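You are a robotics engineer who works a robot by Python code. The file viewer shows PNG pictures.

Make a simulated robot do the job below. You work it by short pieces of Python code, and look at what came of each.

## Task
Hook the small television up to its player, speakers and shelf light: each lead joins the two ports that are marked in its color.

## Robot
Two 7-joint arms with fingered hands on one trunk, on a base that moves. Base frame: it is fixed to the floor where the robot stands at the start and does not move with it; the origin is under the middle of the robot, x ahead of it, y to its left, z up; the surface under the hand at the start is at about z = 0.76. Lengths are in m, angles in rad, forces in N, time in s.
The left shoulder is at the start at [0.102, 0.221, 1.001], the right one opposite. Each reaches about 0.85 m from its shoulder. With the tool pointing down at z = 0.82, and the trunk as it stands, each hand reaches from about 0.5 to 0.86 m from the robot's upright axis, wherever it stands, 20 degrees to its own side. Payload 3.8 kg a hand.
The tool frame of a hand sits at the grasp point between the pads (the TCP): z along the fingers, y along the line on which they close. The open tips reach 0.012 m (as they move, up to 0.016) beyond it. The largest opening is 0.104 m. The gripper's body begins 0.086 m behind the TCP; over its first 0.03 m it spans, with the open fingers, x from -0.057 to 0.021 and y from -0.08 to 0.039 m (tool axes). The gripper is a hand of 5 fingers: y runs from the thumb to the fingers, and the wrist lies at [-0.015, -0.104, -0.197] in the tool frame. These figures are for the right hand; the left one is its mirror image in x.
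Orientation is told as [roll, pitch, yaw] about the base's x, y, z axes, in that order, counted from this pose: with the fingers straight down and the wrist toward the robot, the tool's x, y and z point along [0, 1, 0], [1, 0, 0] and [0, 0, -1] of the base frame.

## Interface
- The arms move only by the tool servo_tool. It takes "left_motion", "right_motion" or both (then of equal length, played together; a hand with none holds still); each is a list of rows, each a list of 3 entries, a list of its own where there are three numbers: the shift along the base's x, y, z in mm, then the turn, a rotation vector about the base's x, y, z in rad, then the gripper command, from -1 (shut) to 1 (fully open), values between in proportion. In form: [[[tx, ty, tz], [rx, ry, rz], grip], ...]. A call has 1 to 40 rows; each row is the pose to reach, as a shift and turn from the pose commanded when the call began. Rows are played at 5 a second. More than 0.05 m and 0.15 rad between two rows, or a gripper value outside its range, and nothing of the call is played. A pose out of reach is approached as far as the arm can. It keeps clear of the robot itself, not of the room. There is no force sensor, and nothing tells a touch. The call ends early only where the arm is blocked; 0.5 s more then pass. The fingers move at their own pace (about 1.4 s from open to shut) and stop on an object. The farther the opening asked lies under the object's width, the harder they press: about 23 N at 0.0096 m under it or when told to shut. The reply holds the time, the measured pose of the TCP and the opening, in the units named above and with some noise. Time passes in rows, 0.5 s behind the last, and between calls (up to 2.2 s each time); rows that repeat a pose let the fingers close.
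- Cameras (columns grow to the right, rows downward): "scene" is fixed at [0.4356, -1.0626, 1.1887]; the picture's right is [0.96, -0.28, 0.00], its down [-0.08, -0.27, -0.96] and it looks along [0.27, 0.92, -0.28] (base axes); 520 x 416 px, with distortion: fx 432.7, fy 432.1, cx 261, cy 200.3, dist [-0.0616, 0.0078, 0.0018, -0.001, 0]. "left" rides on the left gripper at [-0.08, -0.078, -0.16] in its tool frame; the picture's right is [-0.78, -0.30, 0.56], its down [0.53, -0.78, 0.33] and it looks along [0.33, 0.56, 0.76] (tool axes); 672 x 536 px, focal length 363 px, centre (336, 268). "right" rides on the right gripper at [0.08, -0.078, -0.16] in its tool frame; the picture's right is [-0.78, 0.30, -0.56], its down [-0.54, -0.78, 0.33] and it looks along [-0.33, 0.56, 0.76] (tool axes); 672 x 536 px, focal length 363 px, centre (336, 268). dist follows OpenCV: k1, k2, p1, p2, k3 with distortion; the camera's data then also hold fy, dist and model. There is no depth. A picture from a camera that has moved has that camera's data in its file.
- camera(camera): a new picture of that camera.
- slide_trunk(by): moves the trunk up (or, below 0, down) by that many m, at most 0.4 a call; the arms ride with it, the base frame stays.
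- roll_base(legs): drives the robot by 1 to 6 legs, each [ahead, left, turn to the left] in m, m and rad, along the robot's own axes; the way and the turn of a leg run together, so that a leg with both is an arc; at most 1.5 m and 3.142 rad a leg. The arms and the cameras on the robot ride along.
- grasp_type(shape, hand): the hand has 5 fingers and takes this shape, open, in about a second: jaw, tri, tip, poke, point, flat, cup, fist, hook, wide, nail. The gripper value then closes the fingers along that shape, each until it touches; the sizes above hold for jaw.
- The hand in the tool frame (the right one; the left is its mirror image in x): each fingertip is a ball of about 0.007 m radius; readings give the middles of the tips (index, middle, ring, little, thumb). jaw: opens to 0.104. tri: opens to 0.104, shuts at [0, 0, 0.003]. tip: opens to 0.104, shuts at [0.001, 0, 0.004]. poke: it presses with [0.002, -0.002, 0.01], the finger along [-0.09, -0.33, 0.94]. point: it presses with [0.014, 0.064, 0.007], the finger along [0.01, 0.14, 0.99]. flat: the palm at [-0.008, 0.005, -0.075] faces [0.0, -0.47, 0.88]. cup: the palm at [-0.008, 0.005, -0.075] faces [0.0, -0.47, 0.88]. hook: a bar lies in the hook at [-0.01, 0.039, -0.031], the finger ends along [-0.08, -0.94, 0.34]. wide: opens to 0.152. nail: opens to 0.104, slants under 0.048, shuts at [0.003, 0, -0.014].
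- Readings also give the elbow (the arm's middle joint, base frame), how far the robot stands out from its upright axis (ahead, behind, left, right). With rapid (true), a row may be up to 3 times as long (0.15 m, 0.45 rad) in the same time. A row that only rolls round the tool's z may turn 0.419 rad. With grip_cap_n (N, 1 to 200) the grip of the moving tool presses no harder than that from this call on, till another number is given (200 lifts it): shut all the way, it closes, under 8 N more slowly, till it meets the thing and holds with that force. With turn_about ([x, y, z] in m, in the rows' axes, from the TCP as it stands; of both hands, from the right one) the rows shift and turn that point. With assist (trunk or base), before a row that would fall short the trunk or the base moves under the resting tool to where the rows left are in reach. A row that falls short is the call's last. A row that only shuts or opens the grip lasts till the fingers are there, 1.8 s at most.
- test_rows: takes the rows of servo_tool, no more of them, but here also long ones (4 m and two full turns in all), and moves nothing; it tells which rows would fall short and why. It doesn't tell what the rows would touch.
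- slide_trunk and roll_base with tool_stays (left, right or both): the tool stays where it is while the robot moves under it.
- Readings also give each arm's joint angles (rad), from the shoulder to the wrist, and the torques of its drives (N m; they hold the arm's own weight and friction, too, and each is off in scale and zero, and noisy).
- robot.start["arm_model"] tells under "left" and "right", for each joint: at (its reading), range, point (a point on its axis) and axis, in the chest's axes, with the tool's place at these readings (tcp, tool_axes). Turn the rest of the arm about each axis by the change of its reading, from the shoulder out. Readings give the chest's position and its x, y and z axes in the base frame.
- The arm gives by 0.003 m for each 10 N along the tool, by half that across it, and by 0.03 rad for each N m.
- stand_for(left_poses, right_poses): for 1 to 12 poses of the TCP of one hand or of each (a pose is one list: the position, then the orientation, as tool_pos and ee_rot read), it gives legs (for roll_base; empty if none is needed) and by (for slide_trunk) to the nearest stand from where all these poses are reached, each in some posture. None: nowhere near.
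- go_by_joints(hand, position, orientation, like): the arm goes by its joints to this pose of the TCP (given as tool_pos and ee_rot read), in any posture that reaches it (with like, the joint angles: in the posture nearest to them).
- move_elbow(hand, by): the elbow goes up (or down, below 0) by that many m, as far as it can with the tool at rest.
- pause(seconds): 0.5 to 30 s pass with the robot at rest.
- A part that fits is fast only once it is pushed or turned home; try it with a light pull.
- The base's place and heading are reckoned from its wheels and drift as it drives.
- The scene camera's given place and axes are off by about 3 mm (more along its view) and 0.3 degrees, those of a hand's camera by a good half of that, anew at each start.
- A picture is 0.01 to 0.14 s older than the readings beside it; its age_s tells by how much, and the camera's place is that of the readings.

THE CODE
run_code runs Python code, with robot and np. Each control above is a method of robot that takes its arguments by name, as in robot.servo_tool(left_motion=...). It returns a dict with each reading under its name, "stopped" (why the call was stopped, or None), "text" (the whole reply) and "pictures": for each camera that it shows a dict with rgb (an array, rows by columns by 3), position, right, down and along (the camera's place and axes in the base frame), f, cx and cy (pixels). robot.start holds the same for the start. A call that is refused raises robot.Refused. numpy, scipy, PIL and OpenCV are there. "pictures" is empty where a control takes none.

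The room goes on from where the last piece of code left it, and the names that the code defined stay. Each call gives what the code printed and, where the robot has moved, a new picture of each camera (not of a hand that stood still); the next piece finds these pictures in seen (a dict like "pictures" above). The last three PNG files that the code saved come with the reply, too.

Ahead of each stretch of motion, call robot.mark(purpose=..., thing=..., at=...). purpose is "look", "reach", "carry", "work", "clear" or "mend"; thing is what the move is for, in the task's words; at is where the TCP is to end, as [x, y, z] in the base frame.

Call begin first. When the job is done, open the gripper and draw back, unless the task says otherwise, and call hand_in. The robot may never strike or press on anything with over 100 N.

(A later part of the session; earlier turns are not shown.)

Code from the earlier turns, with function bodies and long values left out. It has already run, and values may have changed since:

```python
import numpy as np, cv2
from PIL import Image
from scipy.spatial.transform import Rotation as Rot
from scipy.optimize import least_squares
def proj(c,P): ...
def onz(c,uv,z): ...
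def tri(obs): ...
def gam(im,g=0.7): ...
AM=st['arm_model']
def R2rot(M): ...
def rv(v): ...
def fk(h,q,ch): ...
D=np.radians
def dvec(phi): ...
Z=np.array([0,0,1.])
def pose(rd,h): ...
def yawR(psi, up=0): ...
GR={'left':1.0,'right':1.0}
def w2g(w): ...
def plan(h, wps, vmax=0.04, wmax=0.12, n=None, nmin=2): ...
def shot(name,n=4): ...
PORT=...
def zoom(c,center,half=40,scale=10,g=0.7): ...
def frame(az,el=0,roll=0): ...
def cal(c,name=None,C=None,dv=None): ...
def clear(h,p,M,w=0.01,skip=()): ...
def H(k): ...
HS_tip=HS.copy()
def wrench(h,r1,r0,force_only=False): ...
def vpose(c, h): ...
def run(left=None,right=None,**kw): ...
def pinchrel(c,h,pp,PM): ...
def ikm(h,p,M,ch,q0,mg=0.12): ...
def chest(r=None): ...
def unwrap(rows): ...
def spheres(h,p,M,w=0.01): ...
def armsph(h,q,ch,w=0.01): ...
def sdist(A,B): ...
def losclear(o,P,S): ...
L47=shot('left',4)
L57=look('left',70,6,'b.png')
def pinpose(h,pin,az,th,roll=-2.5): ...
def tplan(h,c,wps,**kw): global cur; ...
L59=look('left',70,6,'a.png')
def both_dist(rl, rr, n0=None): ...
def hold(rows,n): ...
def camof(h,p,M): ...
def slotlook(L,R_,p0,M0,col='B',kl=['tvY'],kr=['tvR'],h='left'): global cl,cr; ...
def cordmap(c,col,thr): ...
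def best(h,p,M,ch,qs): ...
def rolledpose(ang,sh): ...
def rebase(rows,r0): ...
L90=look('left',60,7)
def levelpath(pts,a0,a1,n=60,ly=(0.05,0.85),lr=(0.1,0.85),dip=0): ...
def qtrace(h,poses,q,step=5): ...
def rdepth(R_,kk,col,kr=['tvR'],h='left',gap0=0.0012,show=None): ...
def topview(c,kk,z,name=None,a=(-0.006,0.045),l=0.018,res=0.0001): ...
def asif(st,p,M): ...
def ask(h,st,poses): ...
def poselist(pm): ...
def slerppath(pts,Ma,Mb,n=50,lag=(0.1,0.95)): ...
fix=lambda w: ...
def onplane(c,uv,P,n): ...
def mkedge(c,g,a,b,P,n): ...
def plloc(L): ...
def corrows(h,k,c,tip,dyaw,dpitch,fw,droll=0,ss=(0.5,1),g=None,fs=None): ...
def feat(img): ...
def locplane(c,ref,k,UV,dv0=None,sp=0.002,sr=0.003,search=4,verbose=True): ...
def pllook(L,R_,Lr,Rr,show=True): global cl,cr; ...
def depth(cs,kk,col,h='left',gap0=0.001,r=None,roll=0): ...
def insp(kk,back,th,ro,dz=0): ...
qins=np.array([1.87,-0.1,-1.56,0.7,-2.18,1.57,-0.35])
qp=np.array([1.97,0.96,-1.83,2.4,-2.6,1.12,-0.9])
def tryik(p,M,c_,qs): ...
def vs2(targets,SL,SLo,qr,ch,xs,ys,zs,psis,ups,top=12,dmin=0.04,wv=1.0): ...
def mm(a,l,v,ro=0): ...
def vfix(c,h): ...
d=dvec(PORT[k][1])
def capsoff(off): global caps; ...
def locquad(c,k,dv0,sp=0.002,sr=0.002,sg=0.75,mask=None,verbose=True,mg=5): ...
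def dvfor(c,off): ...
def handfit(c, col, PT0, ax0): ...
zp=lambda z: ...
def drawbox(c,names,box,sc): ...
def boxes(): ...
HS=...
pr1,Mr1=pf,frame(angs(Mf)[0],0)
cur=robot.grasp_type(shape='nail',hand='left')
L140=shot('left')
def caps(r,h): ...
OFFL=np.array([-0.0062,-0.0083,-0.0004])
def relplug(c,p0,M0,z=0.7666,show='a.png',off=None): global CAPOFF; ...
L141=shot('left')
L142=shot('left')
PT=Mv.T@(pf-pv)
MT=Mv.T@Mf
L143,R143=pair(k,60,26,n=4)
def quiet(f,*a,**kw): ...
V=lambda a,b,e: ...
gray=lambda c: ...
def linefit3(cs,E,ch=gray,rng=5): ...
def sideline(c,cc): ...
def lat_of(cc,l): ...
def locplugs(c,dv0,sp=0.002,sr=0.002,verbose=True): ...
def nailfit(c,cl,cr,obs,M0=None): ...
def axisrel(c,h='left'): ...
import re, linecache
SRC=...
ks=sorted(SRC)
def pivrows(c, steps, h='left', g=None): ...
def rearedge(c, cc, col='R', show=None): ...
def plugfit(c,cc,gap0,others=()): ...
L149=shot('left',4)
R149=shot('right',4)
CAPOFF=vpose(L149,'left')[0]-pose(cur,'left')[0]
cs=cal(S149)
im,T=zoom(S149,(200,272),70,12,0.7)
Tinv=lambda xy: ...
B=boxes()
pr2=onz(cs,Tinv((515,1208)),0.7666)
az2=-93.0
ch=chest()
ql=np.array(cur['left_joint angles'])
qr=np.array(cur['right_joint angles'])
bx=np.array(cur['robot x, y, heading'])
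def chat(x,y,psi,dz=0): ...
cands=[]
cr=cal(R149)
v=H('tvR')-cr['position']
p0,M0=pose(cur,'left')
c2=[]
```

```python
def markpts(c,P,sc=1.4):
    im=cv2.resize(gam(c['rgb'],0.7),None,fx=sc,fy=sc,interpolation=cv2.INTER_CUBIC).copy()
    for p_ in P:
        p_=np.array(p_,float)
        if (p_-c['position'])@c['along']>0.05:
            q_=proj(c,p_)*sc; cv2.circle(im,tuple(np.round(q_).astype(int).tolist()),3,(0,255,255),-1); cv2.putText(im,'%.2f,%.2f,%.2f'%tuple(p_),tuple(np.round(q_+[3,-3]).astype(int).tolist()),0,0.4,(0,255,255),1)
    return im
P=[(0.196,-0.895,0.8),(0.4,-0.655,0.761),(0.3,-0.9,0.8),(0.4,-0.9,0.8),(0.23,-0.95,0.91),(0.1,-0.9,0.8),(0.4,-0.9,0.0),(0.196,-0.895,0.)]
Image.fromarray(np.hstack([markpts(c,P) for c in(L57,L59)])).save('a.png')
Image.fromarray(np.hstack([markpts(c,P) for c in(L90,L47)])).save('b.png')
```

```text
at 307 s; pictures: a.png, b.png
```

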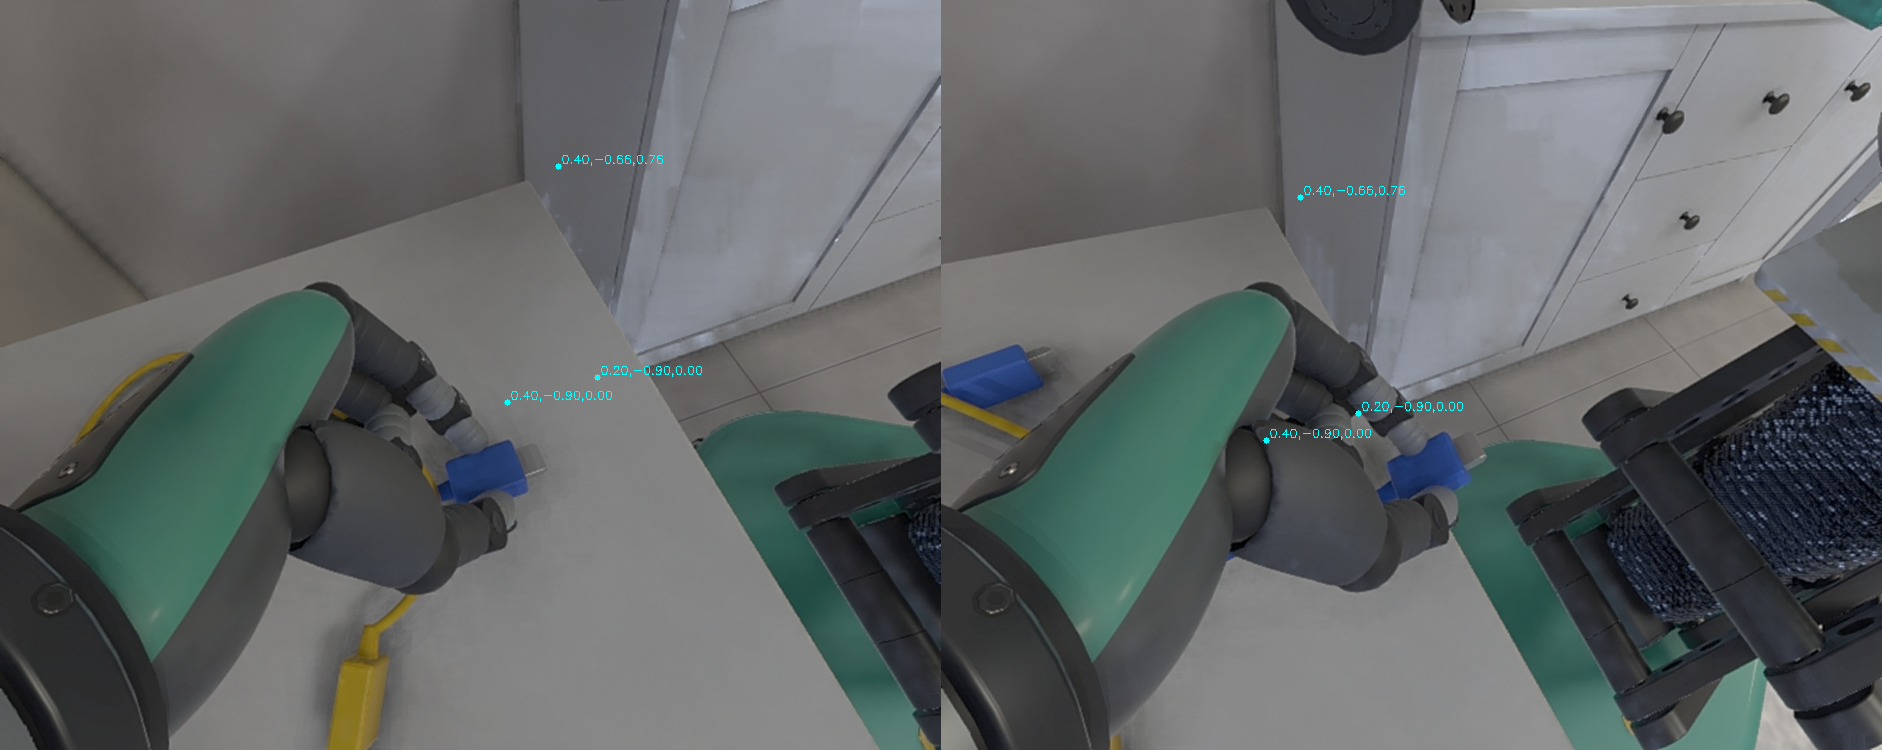

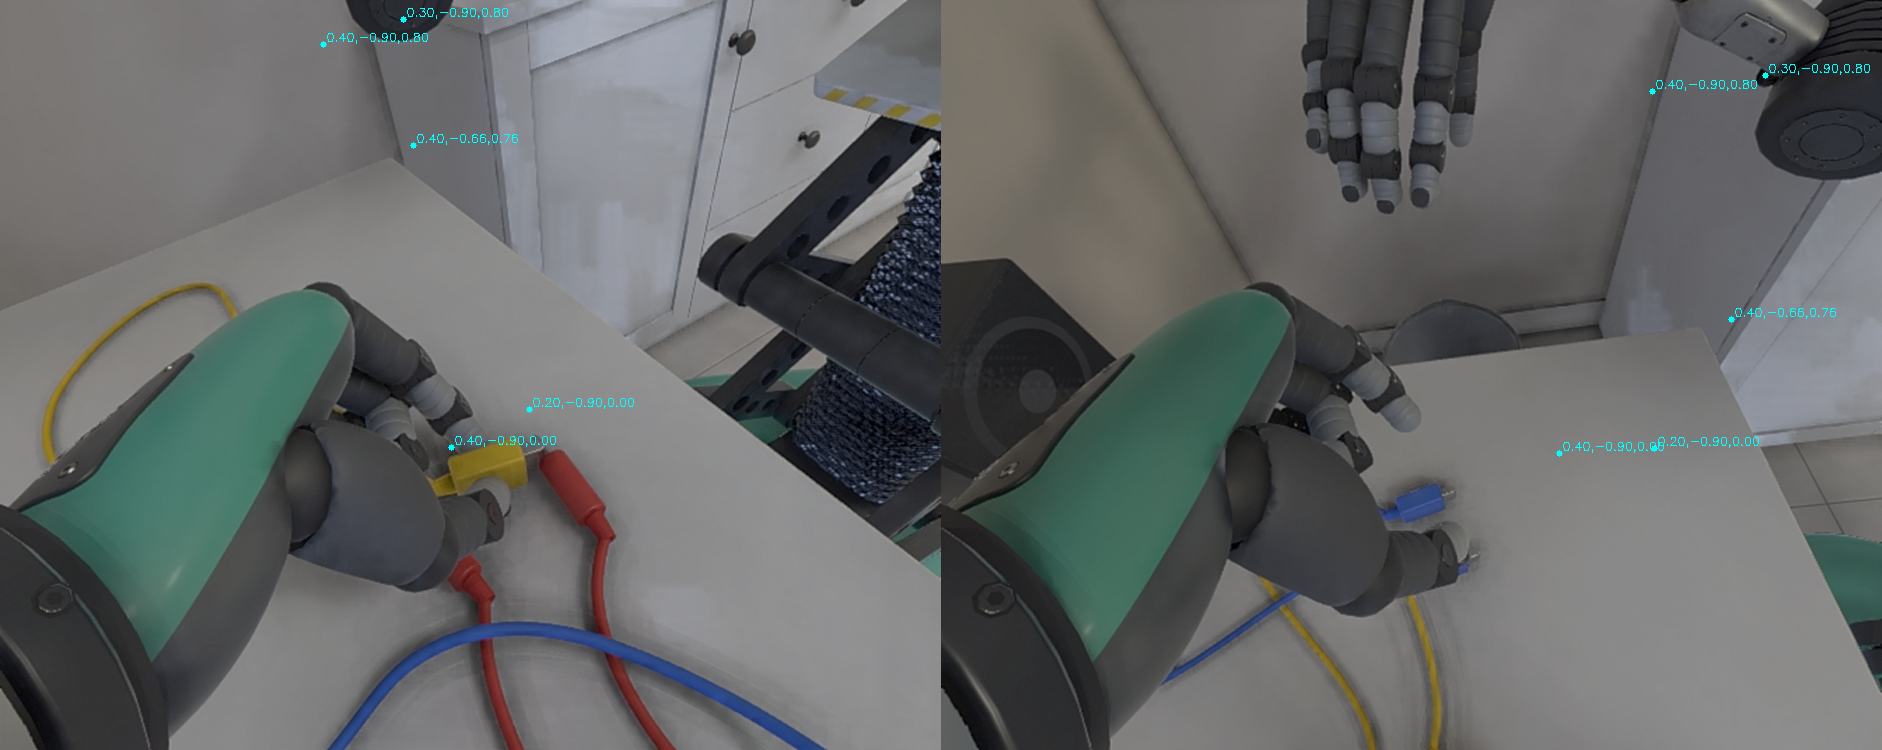

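```python
f_=lambda x,y,i=0:(np.array([x-941*i,y])+0.5)/1.4-0.5
print('foot',onz(L57,f_(635,355),0),onz(L59,f_(1395,390,1),0),onz(L90,f_(625,340),0))
print('top',tri([(L59,f_(1420,36,1)),(L90,f_(487,33))]))
print('table corner',[onz(c,q_,0.761) for c,q_ in((L57,f_(528,181)),(L59,f_(1268,208,1)),(L90,f_(391,157)),(L47,f_(1700,327,1)))])
print('table edge',onz(L57,f_(870,740),0.761),onz(L57,f_(5,346),0.761),onz(L47,f_(1880,690,1),0.761))
print('far foot',onz(L59,f_(1760,272,1),0),'wall',onz(L47,f_(1600,335,1),0))
print('corner line',tri([(L59,f_(1420,36,1)),(L90,f_(487,33))])[0], [ (lambda v:(c['position']+v*((0.13-c['position'][0])/v[0])))(onz(c,q_,0.5)-c['position']) for c,q_ in((L59,f_(1420,36,1)),(L90,f_(487,33)))])
for i in ks:
    if 'roll_base(' in SRC[i]:
        for l in SRC[i].split('\n'):
            if 'roll_base(' in l: print(i,l[:220])
```

```text
foot [ 0.0979 -0.9206 -0.    ] [ 0.0931 -0.9236  0.    ] [-0.1238 -0.9482 -0.    ]
top (array([ 0.224 , -0.8384,  0.7761]), [array([ 0.2, -0.1]), array([-0.1,  0.1])])
table corner [array([ 0.4221, -0.6495,  0.761 ]), array([ 0.4229, -0.6486,  0.761 ]), array([ 0.4241, -0.6474,  0.761 ]), array([ 0.4229, -0.6507,  0.761 ])]
table edge [ 0.4084 -0.3463  0.761 ] [ 0.7529 -0.6347  0.761 ] [ 0.4111 -0.425   0.761 ]
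far foot [-1.2675 -0.9425  0.    ] wall [ 0.2428 -1.2164  0.    ]
corner line [ 0.224  -0.8384  0.7761] [array([ 0.13  , -1.0009,  0.7074]), array([ 0.13  , -1.0236,  0.7275])]
106 cur=robot.roll_base(legs=[[0.03,-0.366,0.0]]); LOG.append(cur)
221 r=robot.roll_base(legs=[[float(shift[0]),float(shift[1]),0.0]]); cur=r; print(r['stopped'],r['robot x, y, heading'],r['stands out'])
236 r=robot.roll_base(legs=[[0.0,0.41,0.0]],tool_stays='left'); cur=r; print(r['stopped']); print(r['text'])
267 r=robot.roll_base(legs=[[float(shift[0]),float(shift[1]),0.0]]); cur=r; print(r['stopped'],r['robot x, y, heading'],r['stands out'])
311 r=robot.roll_base(legs=[[0.035,0,0]],tool_stays='left'); cur=r; print(r['stopped'],r['robot x, y, heading'],r['left_tool_pos'],r['right_tool_pos'],r['left_joint angles'])
at 307 s; pictures: none, as the robot has not moved
```

```python
def withHS(S,f,*a,**kw):
    global HS; keep=HS; HS=S
    try: return f(*a,**kw)
    finally: HS=keep
k2='spkR'; d2=dvec(PORT[k2][1])
for b in((0.06,-0.47,-15),(0.07,-0.47,-18),(0.06,-0.47,-20),(0.07,-0.47,-22),(0.06,-0.46,-25)):
    for th,ro in((17,-5),(17,-10)):
        p,M=insp(k2,0.013,th,ro); e,q=tryik(p-OFFL,M,chat(*b),[ql,qins]); print('ins',b,th,ro,round(e,4),q.round(2),{a:(round(float(b_[0]),3),b_[1]) for a,b_ in clear('left',p,M,0.012).items() if b_[0]<0.025})
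bF=(0.07,-0.47,-20); cF=chat(*bF)
p,M=insp(k2,0.038,17,-8); e,qI=tryik(p-OFFL,M,cF,[ql,qins]); SLI=armsph('left',qI,cF,0.012)[0]; SLI[:,:3]+=OFFL; print(qI.round(2),camof('left',p,M)['position']-H(k2),proj(camof('left',p,M),H(k2)))
res=[]
for x in np.arange(0.66,0.86,0.02):
  for y in np.arange(-0.84,-0.62,0.02):
    for z in (0.76,0.78,0.80,0.82,0.85,0.88):
      for psi in (20,35,50,65,80):
        for up in (15,30,45,60):
            M=yawR(psi,up); p=np.array([x,y,z]); c_=camof('right',p,M); v=H(k2)-c_['position']; dd=np.linalg.norm(v)
            az=np.degrees(np.arctan2(v[1],v[0]))+2.5; el=np.degrees(np.arcsin(v[2]/dd))
            if not(54<az<68 and -24<el<0 and dd<0.30): continue
            uv=proj(c_,H(k2))
            if not(60<uv[0]<600 and 50<uv[1]<480): continue
            S=withHS(HS_tip,spheres,'right',p,M,0.01)
            if losclear(c_['position'],H(k2)-0.015*d2,S[:23]).min()<0.012 or sdist(S,SLI)<0.035: continue
            cl_=withHS(HS_tip,clear,'right',p,M,0.01)
            if min(v_[0] for kk,v_ in cl_.items() if kk!='table')<0.03: continue
            if ((S[:,2]-S[:,3]<0.79)&(S[:,1]+S[:,3]>-0.675)).any(): continue
            lo=min(losclear(c_['position'],H(k2)-t*d2,SLI).min() for t in(0,0.005))
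            if lo>0.003: res.append((dd,p,psi,up,az,el,uv,lo))
res.sort(key=lambda t:t[0]); print(len(res)); n=0
for dd,p,psi,up,az,el,uv,lo in res[:400]:
    q,e=ikm('right',p-OFFL,yawR(psi,up),cF,qr,0.1)
    if e<0.002 and q[3]>0.5:
        print('%.3f'%dd,p.round(2),psi,up,'az %.0f el %.0f'%(az,el),uv.round(),'los %.3f'%lo,q.round(2),fk('right',q,cF)[2][3].round(2)); n+=1
        if n>24: break
```

```text
ins (0.06, -0.47, -15) 17 -5 0.0034 [ 1.85 -0.18 -1.52  0.3  -2.24  1.71 -0.79] {'spkR': (0.005, 0)}
ins (0.06, -0.47, -15) 17 -10 0.0 [ 1.87 -0.08 -1.55  0.45 -2.13  1.7  -0.73] {'spkR': (0.005, 0)}
ins (0.07, -0.47, -18) 17 -5 0.0 [ 1.87  0.06 -1.58  0.67 -2.14  1.8  -0.64] {'spkR': (0.005, 0)}
ins (0.07, -0.47, -18) 17 -10 0.0 [ 1.92  0.13 -1.69  0.77 -1.96  1.73 -0.57] {'spkR': (0.005, 0)}
ins (0.06, -0.47, -20) 17 -5 0.0 [ 1.91  0.1  -1.71  0.67 -2.02  1.76 -0.63] {'spkR': (0.005, 0)}
ins (0.06, -0.47, -20) 17 -10 0.0 [ 1.86  0.18 -1.54  0.77 -2.11  1.77 -0.6 ] {'spkR': (0.005, 0)}
ins (0.07, -0.47, -22) 17 -5 0.0 [ 1.96  0.22 -1.79  0.86 -1.93  1.78 -0.52] {'spkR': (0.005, 0)}
ins (0.07, -0.47, -22) 17 -10 0.0 [ 1.95  0.29 -1.74  0.94 -1.92  1.74 -0.49] {'spkR': (0.005, 0)}
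ins (0.06, -0.46, -25) 17 -5 0.0 [ 1.87  0.28 -1.6   0.84 -2.11  1.84 -0.57] {'spkR': (0.005, 0)}
ins (0.06, -0.46, -25) 17 -10 0.0 [ 1.94  0.34 -1.71  0.92 -1.94  1.75 -0.5 ] {'spkR': (0.005, 0)}
[ 2.    0.26 -1.82  1.02 -1.84  1.76 -0.42] [-0.0084 -0.0527  0.1713] [403.0018 299.0763]
147
at 307 s; pictures: none, as the robot has not moved
```

```python
from scipy.optimize import minimize
def viewopt(bF,th=17,ro=-8,q0=None,azr=(57,66),wq=0.004,back=0.040):
    cF=chat(*bF); p,M=insp(k2,back,th,ro); e,qI=tryik(p-OFFL,M,cF,[ql,qins]); SLI=armsph('left',qI,cF,0.012)[0]; SLI[:,:3]+=OFFL
    rg=np.array(AM['right']['range'])+[0.15,-0.15]; rg[3,0]=0.55
    def info(q):
        S,p,M,J=withHS(HS_tip,armsph,'right',q,cF,0.01); S=S.copy(); S[:,:3]+=OFFL; p=p+OFFL; c_=camof('right',p,M); v=H(k2)-c_['position']; dd=np.linalg.norm(v)
        az=np.degrees(np.arctan2(v[1],v[0]))+2.5; el=np.degrees(np.arcsin(v[2]/dd)); vv=np.array([v@c_['right'],v@c_['down'],v@c_['along']]); uv=np.array([336,268])+363*vv[:2]/max(vv[2],0.02)
        cl_=withHS(HS_tip,clear,'right',p,M,0.01); cs_=min(v_[0] for kk,v_ in cl_.items() if kk!='table')
        tb=np.linalg.norm(np.c_[np.clip(0.42-S[:,0],0,None),np.clip(-0.645-S[:,1],0,None),np.clip(S[:,2]-0.761,0,None)],axis=1)-S[:,3]
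        own=losclear(c_['position'],H(k2)-0.015*d2,S[:23]).min(); lo=min(losclear(c_['position'],H(k2)-t*d2,SLI).min() for t in(0,0.007))
        return dict(dd=dd,az=az,el=el,uv=uv,cs=cs_,tb=tb.min(),own=own,lo=lo,arm=sdist(S,SLI),wall=0.95-(S[:,0]+S[:,3]).max(),elb=J[3],p=p,M=M)
    hi=lambda x:max(0,x)
    def f(q):
        I=info(q); pen=[hi(azr[0]-I['az'])/300,hi(I['az']-azr[1])/300,hi(-22-I['el'])/300,hi(I['el'])/300,hi(abs(I['uv'][0]-336)-240)/2000,hi(abs(I['uv'][1]-268)-190)/2000,hi(0.035-I['cs']),hi(0.035-I['tb']),hi(0.014-I['own']),hi(0.003-I['lo']),hi(0.04-I['arm']),hi(0.04-I['wall']),hi(0.9-I['elb'][2])]
        return np.r_[I['dd'],30*np.array(pen),wq**0.5*(q-qr)]
    s=least_squares(f,np.clip(qr if q0 is None else q0,rg[:,0]+1e-3,rg[:,1]-1e-3),bounds=(rg[:,0],rg[:,1]),max_nfev=80); I=info(s.x)
    print(bF,'cost %.3f'%s.cost,'qL4 %.2f'%qI[3],s.x.round(2),{a:np.round(b,3).tolist() if a not in('az','el','uv') else np.round(b).tolist() for a,b in I.items() if a!='M'},R2rot(I['M']))
    return s.x,I
for b in((0.07,-0.47,-20),(0.08,-0.49,-15)):
    cF=chat(*b)
    for P,psi,up in(((0.76,-0.76,0.82),50,40),((0.68,-0.73,0.85),52,15),((0.72,-0.78,0.80),20,40)):
        q0,e=ikm('right',np.array(P),yawR(psi,up),cF,qr,0.1); viewopt(b,q0=q0)
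```

```text
(0.07, -0.47, -20) cost 0.035 qL4 1.03 [ 1.6   0.02 -0.78  0.55  2.07 -0.69 -2.13] {'dd': 0.241, 'az': 57.0, 'el': -18.0, 'uv': [98.0, 78.0], 'cs': 0.055, 'tb': 0.13, 'own': 0.047, 'lo': 0.004, 'arm': 0.04, 'wall': 0.074, 'elb': [0.362, -0.797, 0.936], 'p': [0.864, -0.7, 0.895]} [-0.9978 -0.5207  1.4094]
(0.07, -0.47, -20) cost 0.027 qL4 1.03 [ 1.58  0.12 -1.31  0.55  1.94 -0.81 -0.1 ] {'dd': 0.223, 'az': 57.0, 'el': -22.0, 'uv': [96.0, 78.0], 'cs': 0.09, 'tb': 0.035, 'own': 0.047, 'lo': 0.005, 'arm': 0.057, 'wall': 0.143, 'elb': [0.351, -0.814, 0.917], 'p': [0.763, -0.691, 0.706]} [0.6584 0.0192 0.0504]
(0.07, -0.47, -20) cost 0.027 qL4 1.03 [ 1.56  0.13 -1.24  0.57  1.86 -0.83 -0.06] {'dd': 0.224, 'az': 57.0, 'el': -22.0, 'uv': [96.0, 78.0], 'cs': 0.091, 'tb': 0.035, 'own': 0.047, 'lo': 0.005, 'arm': 0.058, 'wall': 0.144, 'elb': [0.349, -0.816, 0.912], 'p': [0.761, -0.691, 0.706]} [0.6665 0.0294 0.0453]
(0.08, -0.49, -15) cost 0.028 qL4 1.02 [ 1.58  0.2  -0.98  0.73  1.92 -0.55 -1.47] {'dd': 0.227, 'az': 57.0, 'el': -21.0, 'uv': [96.0, 78.0], 'cs': 0.067, 'tb': 0.097, 'own': 0.047, 'lo': 0.004, 'arm': 0.063, 'wall': 0.059, 'elb': [0.383, -0.835, 0.924], 'p': [0.877, -0.71, 0.847]} [-0.5738 -0.5805  1.0557]
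(0.08, -0.49, -15) cost 0.020 qL4 1.02 [ 1.59  0.14 -1.26  0.55  1.9  -0.65 -0.46] {'dd': 0.194, 'az': 57.0, 'el': -22.0, 'uv': [96.0, 78.0], 'cs': 0.072, 'tb': 0.035, 'own': 0.047, 'lo': 0.005, 'arm': 0.052, 'wall': 0.082, 'elb': [0.388, -0.816, 0.919], 'p': [0.829, -0.692, 0.722]} [ 0.3744 -0.2725  0.2536]
(0.08, -0.49, -15) cost 0.024 qL4 1.02 [ 1.54  0.31 -1.29  0.82  1.8  -0.69 -0.02] {'dd': 0.212, 'az': 57.0, 'el': -22.0, 'uv': [96.0, 78.0], 'cs': 0.084, 'tb': 0.035, 'own': 0.047, 'lo': 0.005, 'arm': 0.055, 'wall': 0.124, 'elb': [0.366, -0.859, 0.907], 'p': [0.786, -0.691, 0.708]} [ 0.5761 -0.0786  0.105 ]
at 307 s; pictures: none, as the robot has not moved
```

```python
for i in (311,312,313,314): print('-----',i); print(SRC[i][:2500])
for c in (L140,L141,L142,L143):
    print(c['cur']['left_width'],c['cur']['left_fingertips'][0],c['cur']['left_fingertips'][4],c['cur']['left_tool_pos'],c['cur']['left_ee_rot'],vpose(c,'left')[0])
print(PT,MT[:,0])
```

```text
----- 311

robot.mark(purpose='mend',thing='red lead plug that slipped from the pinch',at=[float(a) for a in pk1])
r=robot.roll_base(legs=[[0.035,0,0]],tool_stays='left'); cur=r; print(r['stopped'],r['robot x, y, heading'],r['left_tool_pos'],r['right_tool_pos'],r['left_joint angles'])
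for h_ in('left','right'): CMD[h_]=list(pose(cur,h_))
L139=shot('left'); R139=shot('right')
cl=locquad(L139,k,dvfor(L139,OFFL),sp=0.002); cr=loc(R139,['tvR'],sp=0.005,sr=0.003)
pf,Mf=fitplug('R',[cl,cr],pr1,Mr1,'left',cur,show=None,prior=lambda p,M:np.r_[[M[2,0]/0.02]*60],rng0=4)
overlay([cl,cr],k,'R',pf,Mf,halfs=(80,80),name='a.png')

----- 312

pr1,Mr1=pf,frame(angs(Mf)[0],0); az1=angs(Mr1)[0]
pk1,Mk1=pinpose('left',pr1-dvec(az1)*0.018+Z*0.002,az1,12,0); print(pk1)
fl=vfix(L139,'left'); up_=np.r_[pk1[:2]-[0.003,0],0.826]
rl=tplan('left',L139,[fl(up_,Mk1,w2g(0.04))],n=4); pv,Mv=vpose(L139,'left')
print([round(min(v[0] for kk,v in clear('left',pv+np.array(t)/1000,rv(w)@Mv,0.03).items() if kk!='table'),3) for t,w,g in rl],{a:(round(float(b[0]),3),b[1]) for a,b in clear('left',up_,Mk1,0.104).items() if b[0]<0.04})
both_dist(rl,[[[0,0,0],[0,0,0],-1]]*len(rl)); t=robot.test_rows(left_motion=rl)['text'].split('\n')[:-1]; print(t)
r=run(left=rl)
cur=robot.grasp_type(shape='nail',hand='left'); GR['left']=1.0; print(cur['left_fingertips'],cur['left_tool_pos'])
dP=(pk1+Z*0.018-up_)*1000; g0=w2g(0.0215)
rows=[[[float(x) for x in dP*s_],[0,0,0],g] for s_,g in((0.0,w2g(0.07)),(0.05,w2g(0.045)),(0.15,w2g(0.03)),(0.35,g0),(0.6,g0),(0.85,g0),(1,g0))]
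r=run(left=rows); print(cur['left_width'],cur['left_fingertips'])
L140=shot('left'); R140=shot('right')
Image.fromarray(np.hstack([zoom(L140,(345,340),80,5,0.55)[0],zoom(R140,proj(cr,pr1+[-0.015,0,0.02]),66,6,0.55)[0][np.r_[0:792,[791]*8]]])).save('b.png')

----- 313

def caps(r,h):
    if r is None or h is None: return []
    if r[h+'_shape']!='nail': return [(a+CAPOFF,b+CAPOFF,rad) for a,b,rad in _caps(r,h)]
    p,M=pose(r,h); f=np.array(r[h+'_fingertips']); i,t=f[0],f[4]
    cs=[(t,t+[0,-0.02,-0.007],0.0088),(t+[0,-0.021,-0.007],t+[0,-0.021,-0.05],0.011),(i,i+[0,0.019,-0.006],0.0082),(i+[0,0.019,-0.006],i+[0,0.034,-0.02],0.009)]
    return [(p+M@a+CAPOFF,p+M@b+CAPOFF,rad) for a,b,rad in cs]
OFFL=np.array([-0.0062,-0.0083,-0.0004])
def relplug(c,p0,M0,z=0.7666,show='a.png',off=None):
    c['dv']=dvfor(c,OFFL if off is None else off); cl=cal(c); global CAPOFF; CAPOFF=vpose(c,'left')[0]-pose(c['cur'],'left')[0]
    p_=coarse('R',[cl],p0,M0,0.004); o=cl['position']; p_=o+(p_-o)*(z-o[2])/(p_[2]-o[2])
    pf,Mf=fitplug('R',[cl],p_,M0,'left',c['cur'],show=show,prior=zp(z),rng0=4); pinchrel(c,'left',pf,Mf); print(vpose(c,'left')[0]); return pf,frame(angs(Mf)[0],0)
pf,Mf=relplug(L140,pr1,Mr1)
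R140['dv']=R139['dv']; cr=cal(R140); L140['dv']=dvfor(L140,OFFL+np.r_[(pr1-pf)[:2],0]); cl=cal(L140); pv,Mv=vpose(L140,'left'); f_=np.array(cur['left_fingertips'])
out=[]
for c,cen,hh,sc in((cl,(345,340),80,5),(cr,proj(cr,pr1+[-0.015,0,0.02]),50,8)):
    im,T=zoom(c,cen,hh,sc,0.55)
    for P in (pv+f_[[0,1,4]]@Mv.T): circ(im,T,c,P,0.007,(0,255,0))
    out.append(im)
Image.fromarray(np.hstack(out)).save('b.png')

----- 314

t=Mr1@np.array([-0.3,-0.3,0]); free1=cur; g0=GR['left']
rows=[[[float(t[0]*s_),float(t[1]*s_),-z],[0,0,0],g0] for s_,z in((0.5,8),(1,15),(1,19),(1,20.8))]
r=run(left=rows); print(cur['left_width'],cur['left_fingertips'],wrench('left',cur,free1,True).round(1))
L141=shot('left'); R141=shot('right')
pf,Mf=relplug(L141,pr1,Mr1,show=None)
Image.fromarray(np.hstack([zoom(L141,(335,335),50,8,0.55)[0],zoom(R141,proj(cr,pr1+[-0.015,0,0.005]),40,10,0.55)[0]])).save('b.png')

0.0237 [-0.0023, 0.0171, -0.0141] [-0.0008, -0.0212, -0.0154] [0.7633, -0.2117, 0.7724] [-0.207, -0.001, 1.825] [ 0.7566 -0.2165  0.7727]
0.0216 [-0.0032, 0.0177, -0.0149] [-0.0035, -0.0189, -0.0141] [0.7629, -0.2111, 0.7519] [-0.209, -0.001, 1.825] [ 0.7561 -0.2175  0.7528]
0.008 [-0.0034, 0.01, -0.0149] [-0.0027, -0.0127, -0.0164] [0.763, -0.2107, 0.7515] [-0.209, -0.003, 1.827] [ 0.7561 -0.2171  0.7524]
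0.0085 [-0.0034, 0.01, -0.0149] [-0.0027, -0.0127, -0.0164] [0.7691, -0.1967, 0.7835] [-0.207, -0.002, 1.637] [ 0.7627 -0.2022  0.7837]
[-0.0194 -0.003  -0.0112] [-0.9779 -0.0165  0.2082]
at 307 s; pictures: none, as the robot has not moved
```

```python
bF=(0.085,-0.478,-15.5); cF=chat(*bF)
AF=rv(Z*(D(bF[2])-bx[2])); toF=lambda p,M:(AF@(np.array(p)-[bx[0],bx[1],0])+[bF[0],bF[1],0],AF@M); fromF=lambda p,M:(AF.T@(np.array(p)-[bF[0],bF[1],0])+[bx[0],bx[1],0],AF.T@M)
p,M=insp(k2,0.040,17,-8); e,qI=tryik(p-OFFL,M,cF,[ql,qins]); SLI=armsph('left',qI,cF,0.012)[0]; SLI[:,:3]+=OFFL; print(qI.round(2))
p,M=insp(k2,0.012,17,-8); print(tryik(p-OFFL,M,cF,[qI]))
def viewinfo(p,M):
    p=np.array(p,float); q,e=ikm('right',p-OFFL,M,cF,qr,0.1); S,_,_,J=withHS(HS_tip,armsph,'right',q,cF,0.01); S=S.copy(); S[:,:3]+=OFFL; c_=camof('right',p,M); v=H(k2)-c_['position']; dd=np.linalg.norm(v)
    print(p,'e %.3f'%e,q.round(2),'d %.3f az %.0f el %.0f'%(dd,np.degrees(np.arctan2(v[1],v[0]))+2.5,np.degrees(np.arcsin(v[2]/dd))),proj(c_,H(k2)).round(),'own %.3f'%losclear(c_['position'],H(k2)-0.015*d2,S[:23]).min(),'los',[round(float(losclear(c_['position'],H(k2)-t*d2,SLI).min()),3) for t in(0,0.007)],'arm %.3f'%sdist(S,SLI),'spk %.3f'%withHS(HS_tip,clear,'right',p,M,0.01)['spkR'][0],'elb',J[3].round(2),'zmin %.3f'%(S[:,2]-S[:,3]).min())
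for P,psi,up in(((0.83,-0.72,0.80),40,40),((0.82,-0.72,0.78),35,35),((0.82,-0.71,0.80),45,40),((0.81,-0.71,0.77),40,30),((0.83,-0.73,0.82),40,50),((0.80,-0.71,0.76),40,25),((0.81,-0.72,0.79),45,35)):
    print(psi,up,end=' '); viewinfo(P,yawR(psi,up))
```

```text
[ 1.85  0.18 -1.53  1.01 -2.12  1.88 -0.47]
(np.float64(2.363049555142778e-06), array([ 1.8588,  0.0917, -1.5516,  0.7962, -2.1281,  1.811 , -0.5803]))
40 40 [ 0.83 -0.72  0.8 ] e 0.000 [ 1.49  0.35 -1.04  0.82  2.22 -0.64 -1.26] d 0.266 az 55 el -16 [145. 156.] own 0.047 los [0.007, 0.002] arm 0.095 spk 0.091 elb [ 0.36 -0.86  0.9 ] zmin 0.782
35 35 [ 0.82 -0.72  0.78] e 0.000 [ 1.46  0.42 -1.09  0.99  1.97 -0.51 -0.95] d 0.254 az 51 el -15 [163. 118.] own 0.047 los [0.003, -0.002] arm 0.087 spk 0.091 elb [ 0.35 -0.88  0.9 ] zmin 0.763
45 40 [ 0.82 -0.71  0.8 ] e 0.000 [ 1.46  0.31 -0.93  0.78  2.15 -0.77 -1.3 ] d 0.273 az 54 el -15 [183. 176.] own 0.047 los [0.006, 0.002] arm 0.096 spk 0.081 elb [ 0.36 -0.85  0.9 ] zmin 0.782
40 30 [ 0.81 -0.71  0.77] e 0.000 [ 1.51  0.39 -1.15  0.93  2.   -0.62 -0.97] d 0.256 az 50 el -16 [215. 116.] own 0.047 los [0.003, -0.002] arm 0.085 spk 0.080 elb [ 0.35 -0.87  0.91] zmin 0.754
40 50 [ 0.83 -0.73  0.82] e 0.000 [ 1.39  0.34 -0.85  0.82  2.33 -0.68 -1.48] d 0.280 az 56 el -13 [107. 194.] own 0.047 los [0.007, 0.003] arm 0.103 spk 0.103 elb [ 0.35 -0.86  0.88] zmin 0.801
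40 25 [ 0.8  -0.71  0.76] e 0.000 [ 1.55  0.41 -1.23  0.96  1.92 -0.64 -0.85] d 0.254 az 49 el -17 [242.  96.] own 0.047 los [0.002, -0.003] arm 0.081 spk 0.079 elb [ 0.35 -0.88  0.92] zmin 0.744
45 35 [ 0.81 -0.72  0.79] e 0.000 [ 1.49  0.36 -1.02  0.83  2.12 -0.76 -1.21] d 0.281 az 54 el -16 [202. 150.] own 0.047 los [0.006, 0.001] arm 0.101 spk 0.090 elb [ 0.36 -0.87  0.9 ] zmin 0.773
at 307 s; pictures: none, as the robot has not moved
```

```python
pVR,MVR=np.array([0.845,-0.725,0.80]),yawR(40,40); viewinfo(pVR,MVR)
pS,MS=fromF([0.765,-0.655,0.85],MVR); print(pS,R2rot(MS))
q,e=ikm('right',pS,MS,ch,qr,0.05); J=fk('right',q,ch)[2]; print(e,q.round(2),'elbow',J[3].round(3),'after',toF(J[3],MS)[0].round(3))
S0=withHS(HS_tip,armsph,'right',q,ch,0.01)[0]
c0,ph,hs=boxes()['spkR']
for s_ in np.linspace(0,1,6):
    A=rv(Z*s_*(D(bF[2])-bx[2])); X=(S0[:,:3]-[bx[0],bx[1],0])@A.T+np.r_[bx[:2]+s_*(np.array(bF[:2])-bx[:2]),0]+OFFL
    Y=np.abs((X-c0)@rv(Z*D(ph)))-hs; print('%.1f spk %.3f'%(s_,(np.linalg.norm(np.clip(Y,0,None),axis=1)-S0[:,3]).min()),end='; ')
az2=-93.0; g0=w2g(0.0215)
pk2,Mk2=pinpose('left',pr2-dvec(az2)*0.018,az2,16,0); print('\n',pk2)
pv,Mv=vpose(L149,'left'); fl=vfix(L149,'left'); keepG=GR['left']; GR['left']=g0
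Mi=lambda s_:rv(Rot.from_matrix(Mk2@Mv.T).as_rotvec()*s_)@Mv
wps=[fl(pv+[-0.002,0,0.022],Mv,g0),fl(pv+[-0.035,-0.015,0.052],Mi(0.08),g0),fl([0.63,-0.275,0.842],Mi(0.55),g0),fl(pk2+[0.02,0.002,0.05],Mi(0.95),g0),fl(pk2+Z*0.021,Mk2,g0)]
rl=tplan('left',L149,wps,vmax=0.035,wmax=0.13); GR['left']=keepG
rl=[[[float(a) for a in d*1.2],[0,0,0],g0]]*2+rl
rr=unwrap(plan('right',[(pS,MS,-1)],n=8)); rr=hold([[[0,0,0],[0,0,0],-1]]*2+rr,len(rl))
print(len(rl)); 
for t,w,g in rl: print(np.round(pv+np.array(t)/1000,3),{a:(round(float(b[0]),3),b[1]) for a,b in clear('left',pv+np.array(t)/1000,rv(w)@Mv,0.022).items() if b[0]<0.03})
both_dist(rl,rr); print(robot.test_rows(left_motion=rl,right_motion=rr)['text'].split('\n')[:-1])
```

```text
[ 0.845 -0.725  0.8  ] e 0.000 [ 1.5   0.23 -0.88  0.63  2.11 -0.74 -1.33] d 0.261 az 58 el -16 [119. 143.] own 0.047 los [0.009, 0.005] arm 0.096 spk 0.096 elb [ 0.37 -0.83  0.91] zmin 0.782
[ 0.7357 -0.4259  0.85  ] [ 0.     -0.6981  0.9657]
3.3555881389603757e-07 [ 1.48  0.62 -1.15  1.45  1.8  -0.41 -0.61] elbow [ 0.369 -0.803  0.908] after [ 0.312 -0.922  0.908]
0.0 spk 0.056; 0.2 spk 0.037; 0.4 spk 0.029; 0.6 spk 0.024; 0.8 spk 0.035; 1.0 spk 0.053; 
 [ 0.4807 -0.2964  0.7521]
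18
[ 0.788 -0.2    0.786] {'tvbase': (0.008, 7), 'screen': (0.017, 23)}
[ 0.788 -0.2    0.786] {'tvbase': (0.008, 7), 'screen': (0.017, 23)}
[ 0.786 -0.2    0.801] {'tvbase': (0.01, 7), 'screen': (0.019, 23)}
[ 0.776 -0.203  0.824] {'tvbase': (0.02, 7)}
[ 0.749 -0.216  0.839] {}
[ 0.728 -0.227  0.84 ] {}
[ 0.709 -0.239  0.841] {'lighttop': (0.024, 14)}
[ 0.69  -0.25   0.841] {'lighttop': (0.02, 14)}
[ 0.67  -0.26   0.842] {'light': (0.029, 13), 'lighttop': (0.021, 14)}
[ 0.651 -0.269  0.842] {'lighttop': (0.024, 14)}
[ 0.629 -0.275  0.842] {'lighttop': (0.026, 14)}
[ 0.605 -0.28   0.84 ] {'lighttop': (0.027, 14)}
[ 0.579 -0.285  0.835] {'lighttop': (0.026, 14)}
[ 0.553 -0.288  0.827] {'light': (0.026, 14), 'lighttop': (0.025, 14)}
[ 0.527 -0.291  0.817] {'light': (0.022, 14), 'lighttop': (0.027, 14)}
[ 0.504 -0.294  0.804] {'light': (0.026, 14), 'lighttop': (0.029, 18)}
[ 0.488 -0.296  0.786] {'light': (0.026, 18)}
[ 0.481 -0.296  0.773] {'light': (0.028, 18), 'table': (0.018, 6)}
arm distance [0.08 0.08 0.09 0.1  0.12 0.12 0.12 0.12 0.12 0.13 0.15 0.15 0.16 0.17 0.18 0.2  0.21 0.21]
end q [ 2.37  1.32 -2.22  2.48 -2.23  0.9  -1.7 ] [ 1.48  0.62 -1.16  1.45  1.81 -0.4  -0.61]
['every row is in reach', 'left fingertips at the last pose, as now bent (base frame): [[0.496, -0.291, 0.787], [0.487, -0.265, 0.827], [0.485, -0.248, 0.83], [0.485, -0.235, 0.831], [0.474, -0.289, 0.789]]']
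at 307 s; pictures: scene
```

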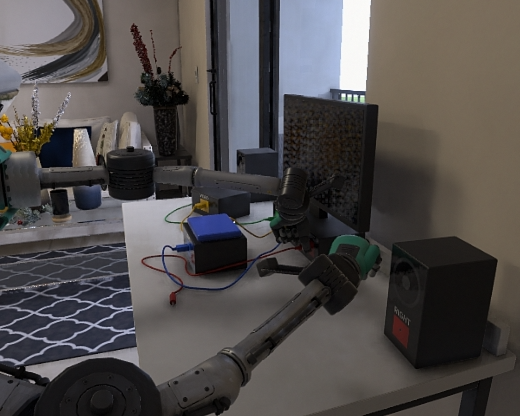

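```python
pS,MS=fromF([0.753,-0.655,0.865],MVR)
GR['left']=g0
wps=[fl(pv+[-0.002,0,0.022],Mv,g0),fl(pv+[-0.035,-0.018,0.052],Mi(0.08),g0),fl([0.63,-0.29,0.845],Mi(0.55),g0),fl(pk2+[0.02,-0.002,0.052],Mi(0.95),g0),fl(pk2+Z*0.021,Mk2,g0)]
rl=tplan('left',L149,wps,vmax=0.035,wmax=0.13); GR['left']=keepG
rl=[[[float(a) for a in d*1.2],[0,0,0],g0]]*2+rl
rr=unwrap(plan('right',[(pS,MS,-1)],n=8)); rr=hold([[[0,0,0],[0,0,0],-1]]*2+rr,len(rl))
t=robot.test_rows(left_motion=rl,right_motion=rr)['text'].split('\n')[:-1]; print(t[0])
assert 'every row' in t[0]
robot.mark(purpose='reach',thing="red lead's other plug",at=[float(a) for a in pk2])
r=run(left=rl,right=rr); print(cur['left_width'],cur['left_fingertips'],cur['chest position'],cur['right_elbow'])
L150=shot('left',4); R150=shot('right',3); S150=shot('scene',4)
pf,Mf=relplug(L150,pr2,frame(az2,0),show='a.png')
Image.fromarray(np.hstack([zoom(L150,(345,340),80,5,0.55)[0],zoom(S150,proj(cal(S150),pr2+[0,0,0.015]),40,10,0.6)[0]])).save('b.png')
```

```text
every row is in reach
t 310.8 stopped None
left [ 0.4853 -0.29    0.7729] [-0.283 -0.001 -0.049] w 0.0219 q [ 1.78  1.38 -1.62  2.5  -2.25  1.   -1.78] tau [ 6.77  0.44  6.91  1.2  -0.67 -0.37  0.03]
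right [ 0.7232 -0.4288  0.8658] [-0.002 -0.7    0.965] w 0.0 q [ 1.53  0.67 -1.2   1.53  1.76 -0.38 -0.5 ] tau [15.92  1.31  9.65  2.79  0.19  1.06 -0.05]
["left joints allow a turn about the tool's z of: [0.698, -5.411]", "right joints allow a turn about the tool's z of: [0.0, -1.745]"]
 meas-cmd [-1.8 -0.9 -1.2 -0.6 -2.7 -1.1]
 meas-cmd [ 0.5  1.  -0.3  2.3 -3.5 -4.9]
0.0219 [[-0.0017, 0.0182, -0.0141], [0.0086, -0.0045, -0.0472], [0.0246, -0.007, -0.0548], [0.0363, -0.0093, -0.0622], [-0.0031, -0.0189, -0.0143]] [0.0961, -0.4346, 1.0144] [0.3673, -0.8169, 0.9216]
plug [ 0.4754 -0.3161  0.7666] az -93.7 el -0.1 roll 0.0 n [130] med res 0.01 px sd mm [0.06 0.09 0.06] deg [0.9 0.2 0.3] {}
pinch in the plug frame [-20.5   0.8  20.4] tips [[-21.0, 21.0, 20.1], [-19.1, -16.1, 20.5]]
[ 0.4795 -0.2979  0.7726]
at 311 s; pictures: scene, right, left, a.png, b.png
```

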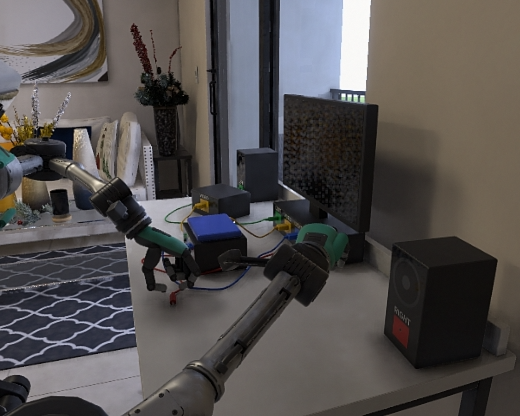

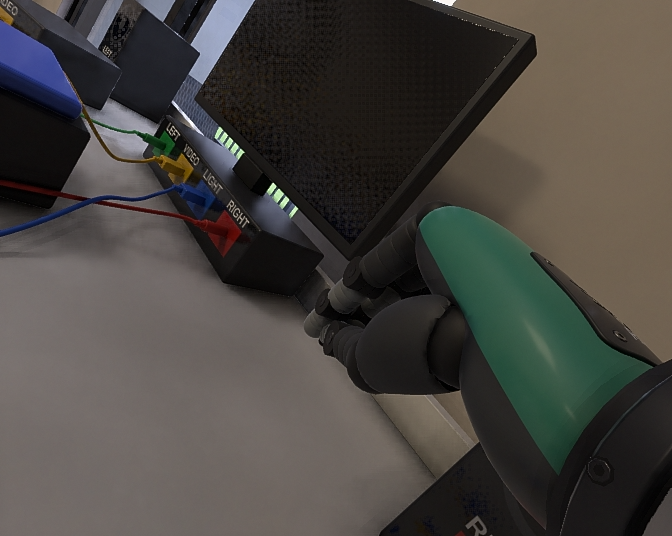

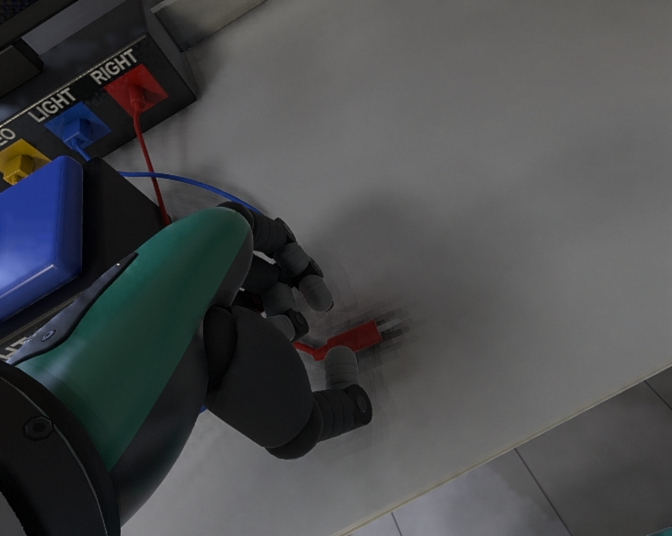

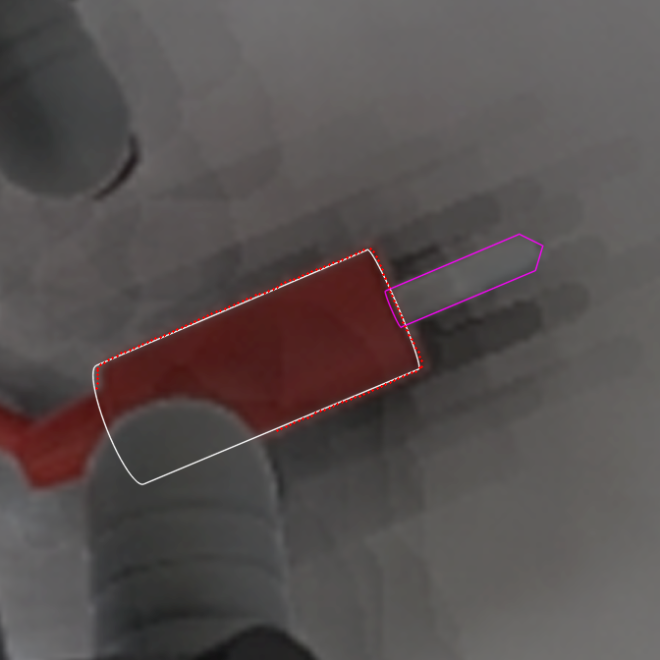

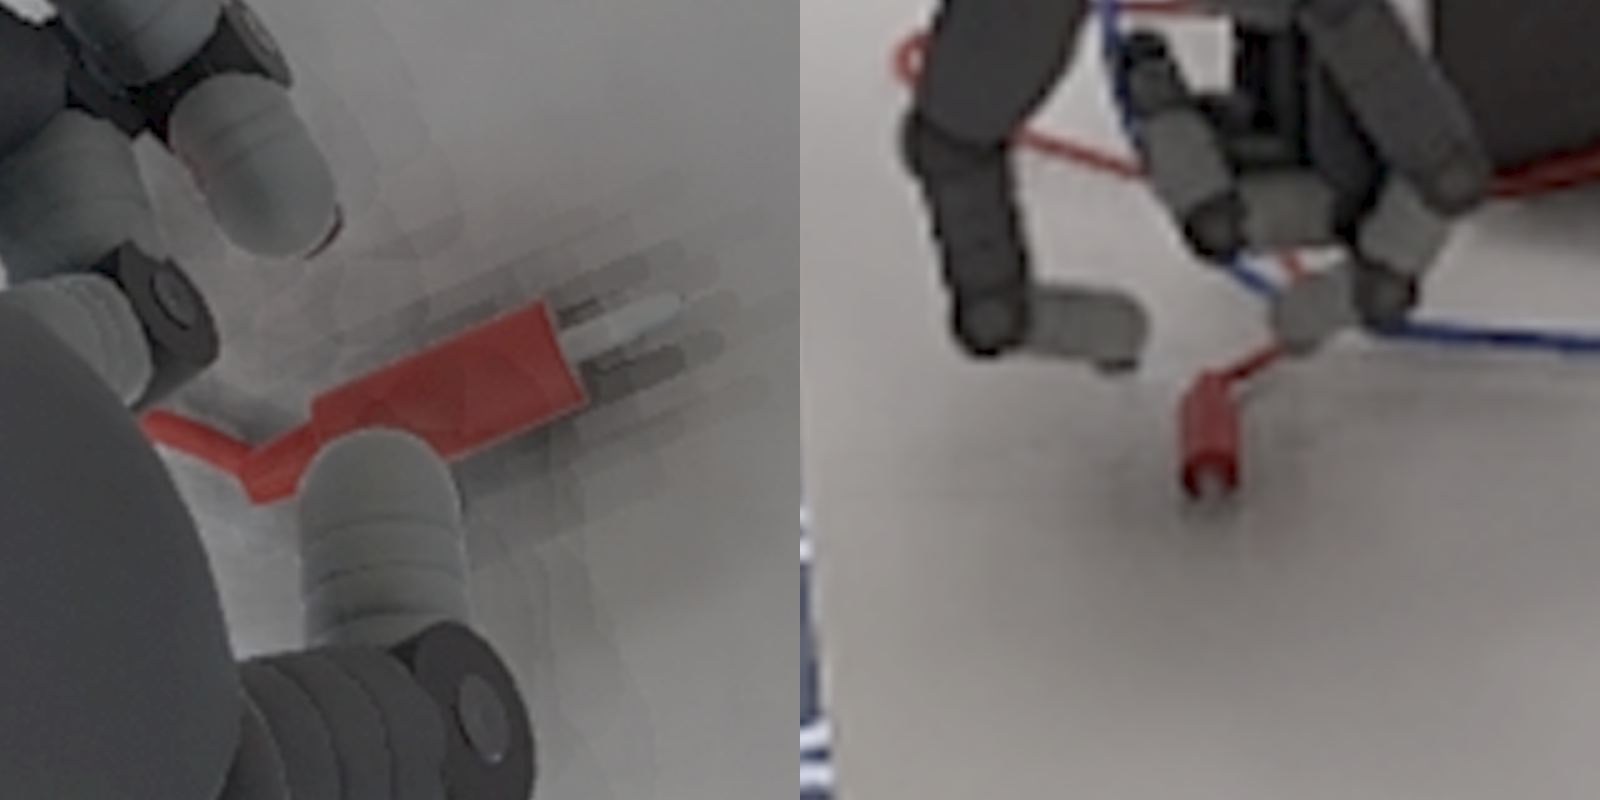

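```python
keepC=CAPOFF.copy()
for c in(L141,L142): quiet(relplug,c,pr1,Mr1,show=None); pf_,Mf_=quiet(relplug,c,pr1,Mr1,show=None); pinchrel(c,'left',pf_,Mf_)
CAPOFF=keepC
pr2,Mr2=pf,Mf; free2=cur
t=Mr2@np.array([1.5,-0.9,0])
rows=[[[float(t[0]*s_),float(t[1]*s_),-z],[0,0,0],g0] for s_,z in((0.6,8),(1,15),(1,19),(1,20.9))]
print(robot.test_rows(left_motion=rows)['text'].split('\n')[0])
r=run(left=rows); print(cur['left_width'],cur['left_fingertips'],wrench('left',cur,free2,True).round(1))
L151=shot('left'); S151=shot('scene',4)
pf,Mf=relplug(L151,pr2,Mr2,show=None)
Image.fromarray(np.hstack([zoom(L151,(335,335),50,8,0.55)[0],zoom(S151,proj(cal(S151),pr2+[0,0,0.015]),40,10,0.6)[0]])).save('b.png')
```

```text
pinch in the plug frame [-18.1  -0.3  -0.1] tips [[-16.9, 19.4, 0.5], [-16.7, -17.2, -0.2]]
pinch in the plug frame [-17.7   0.7  -0.4] tips [[-16.6, 12.7, 0.3], [-17.3, -10.0, 1.6]]
every row is in reach
t 311.9 stopped None
left [ 0.4848 -0.2894  0.7534] [-0.287 -0.001 -0.044] w 0.0219 q [ 1.73  1.37 -1.65  2.49 -2.34  0.97 -1.75] tau [ 6.47  0.42  5.96  0.67 -0.6  -0.37  0.08]
["left joints allow a turn about the tool's z of: [0.698, -5.411]"]
 meas-cmd [-1.4  1.1  0.2 -4.6 -2.5  3.9]
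0.0219 [[-0.0017, 0.0182, -0.0141], [0.0086, -0.0045, -0.0472], [0.0246, -0.007, -0.0548], [0.0363, -0.0093, -0.0622], [-0.0026, -0.0183, -0.0152]] [-1.6  1.4  3.5]
plug [ 0.4769 -0.3153  0.7666] az -93.7 el -0.1 roll -0.1 n [167] med res 0.05 px sd mm [0.06 0.07 0.06] deg [0.9 0.2 0.2] {}
pinch in the plug frame [-20.5   0.2   0.4] tips [[-21.1, 20.4, -0.0], [-19.8, -16.1, 1.1]]
[ 0.4804 -0.2971  0.7525]
at 312 s; pictures: scene, left, b.png
```

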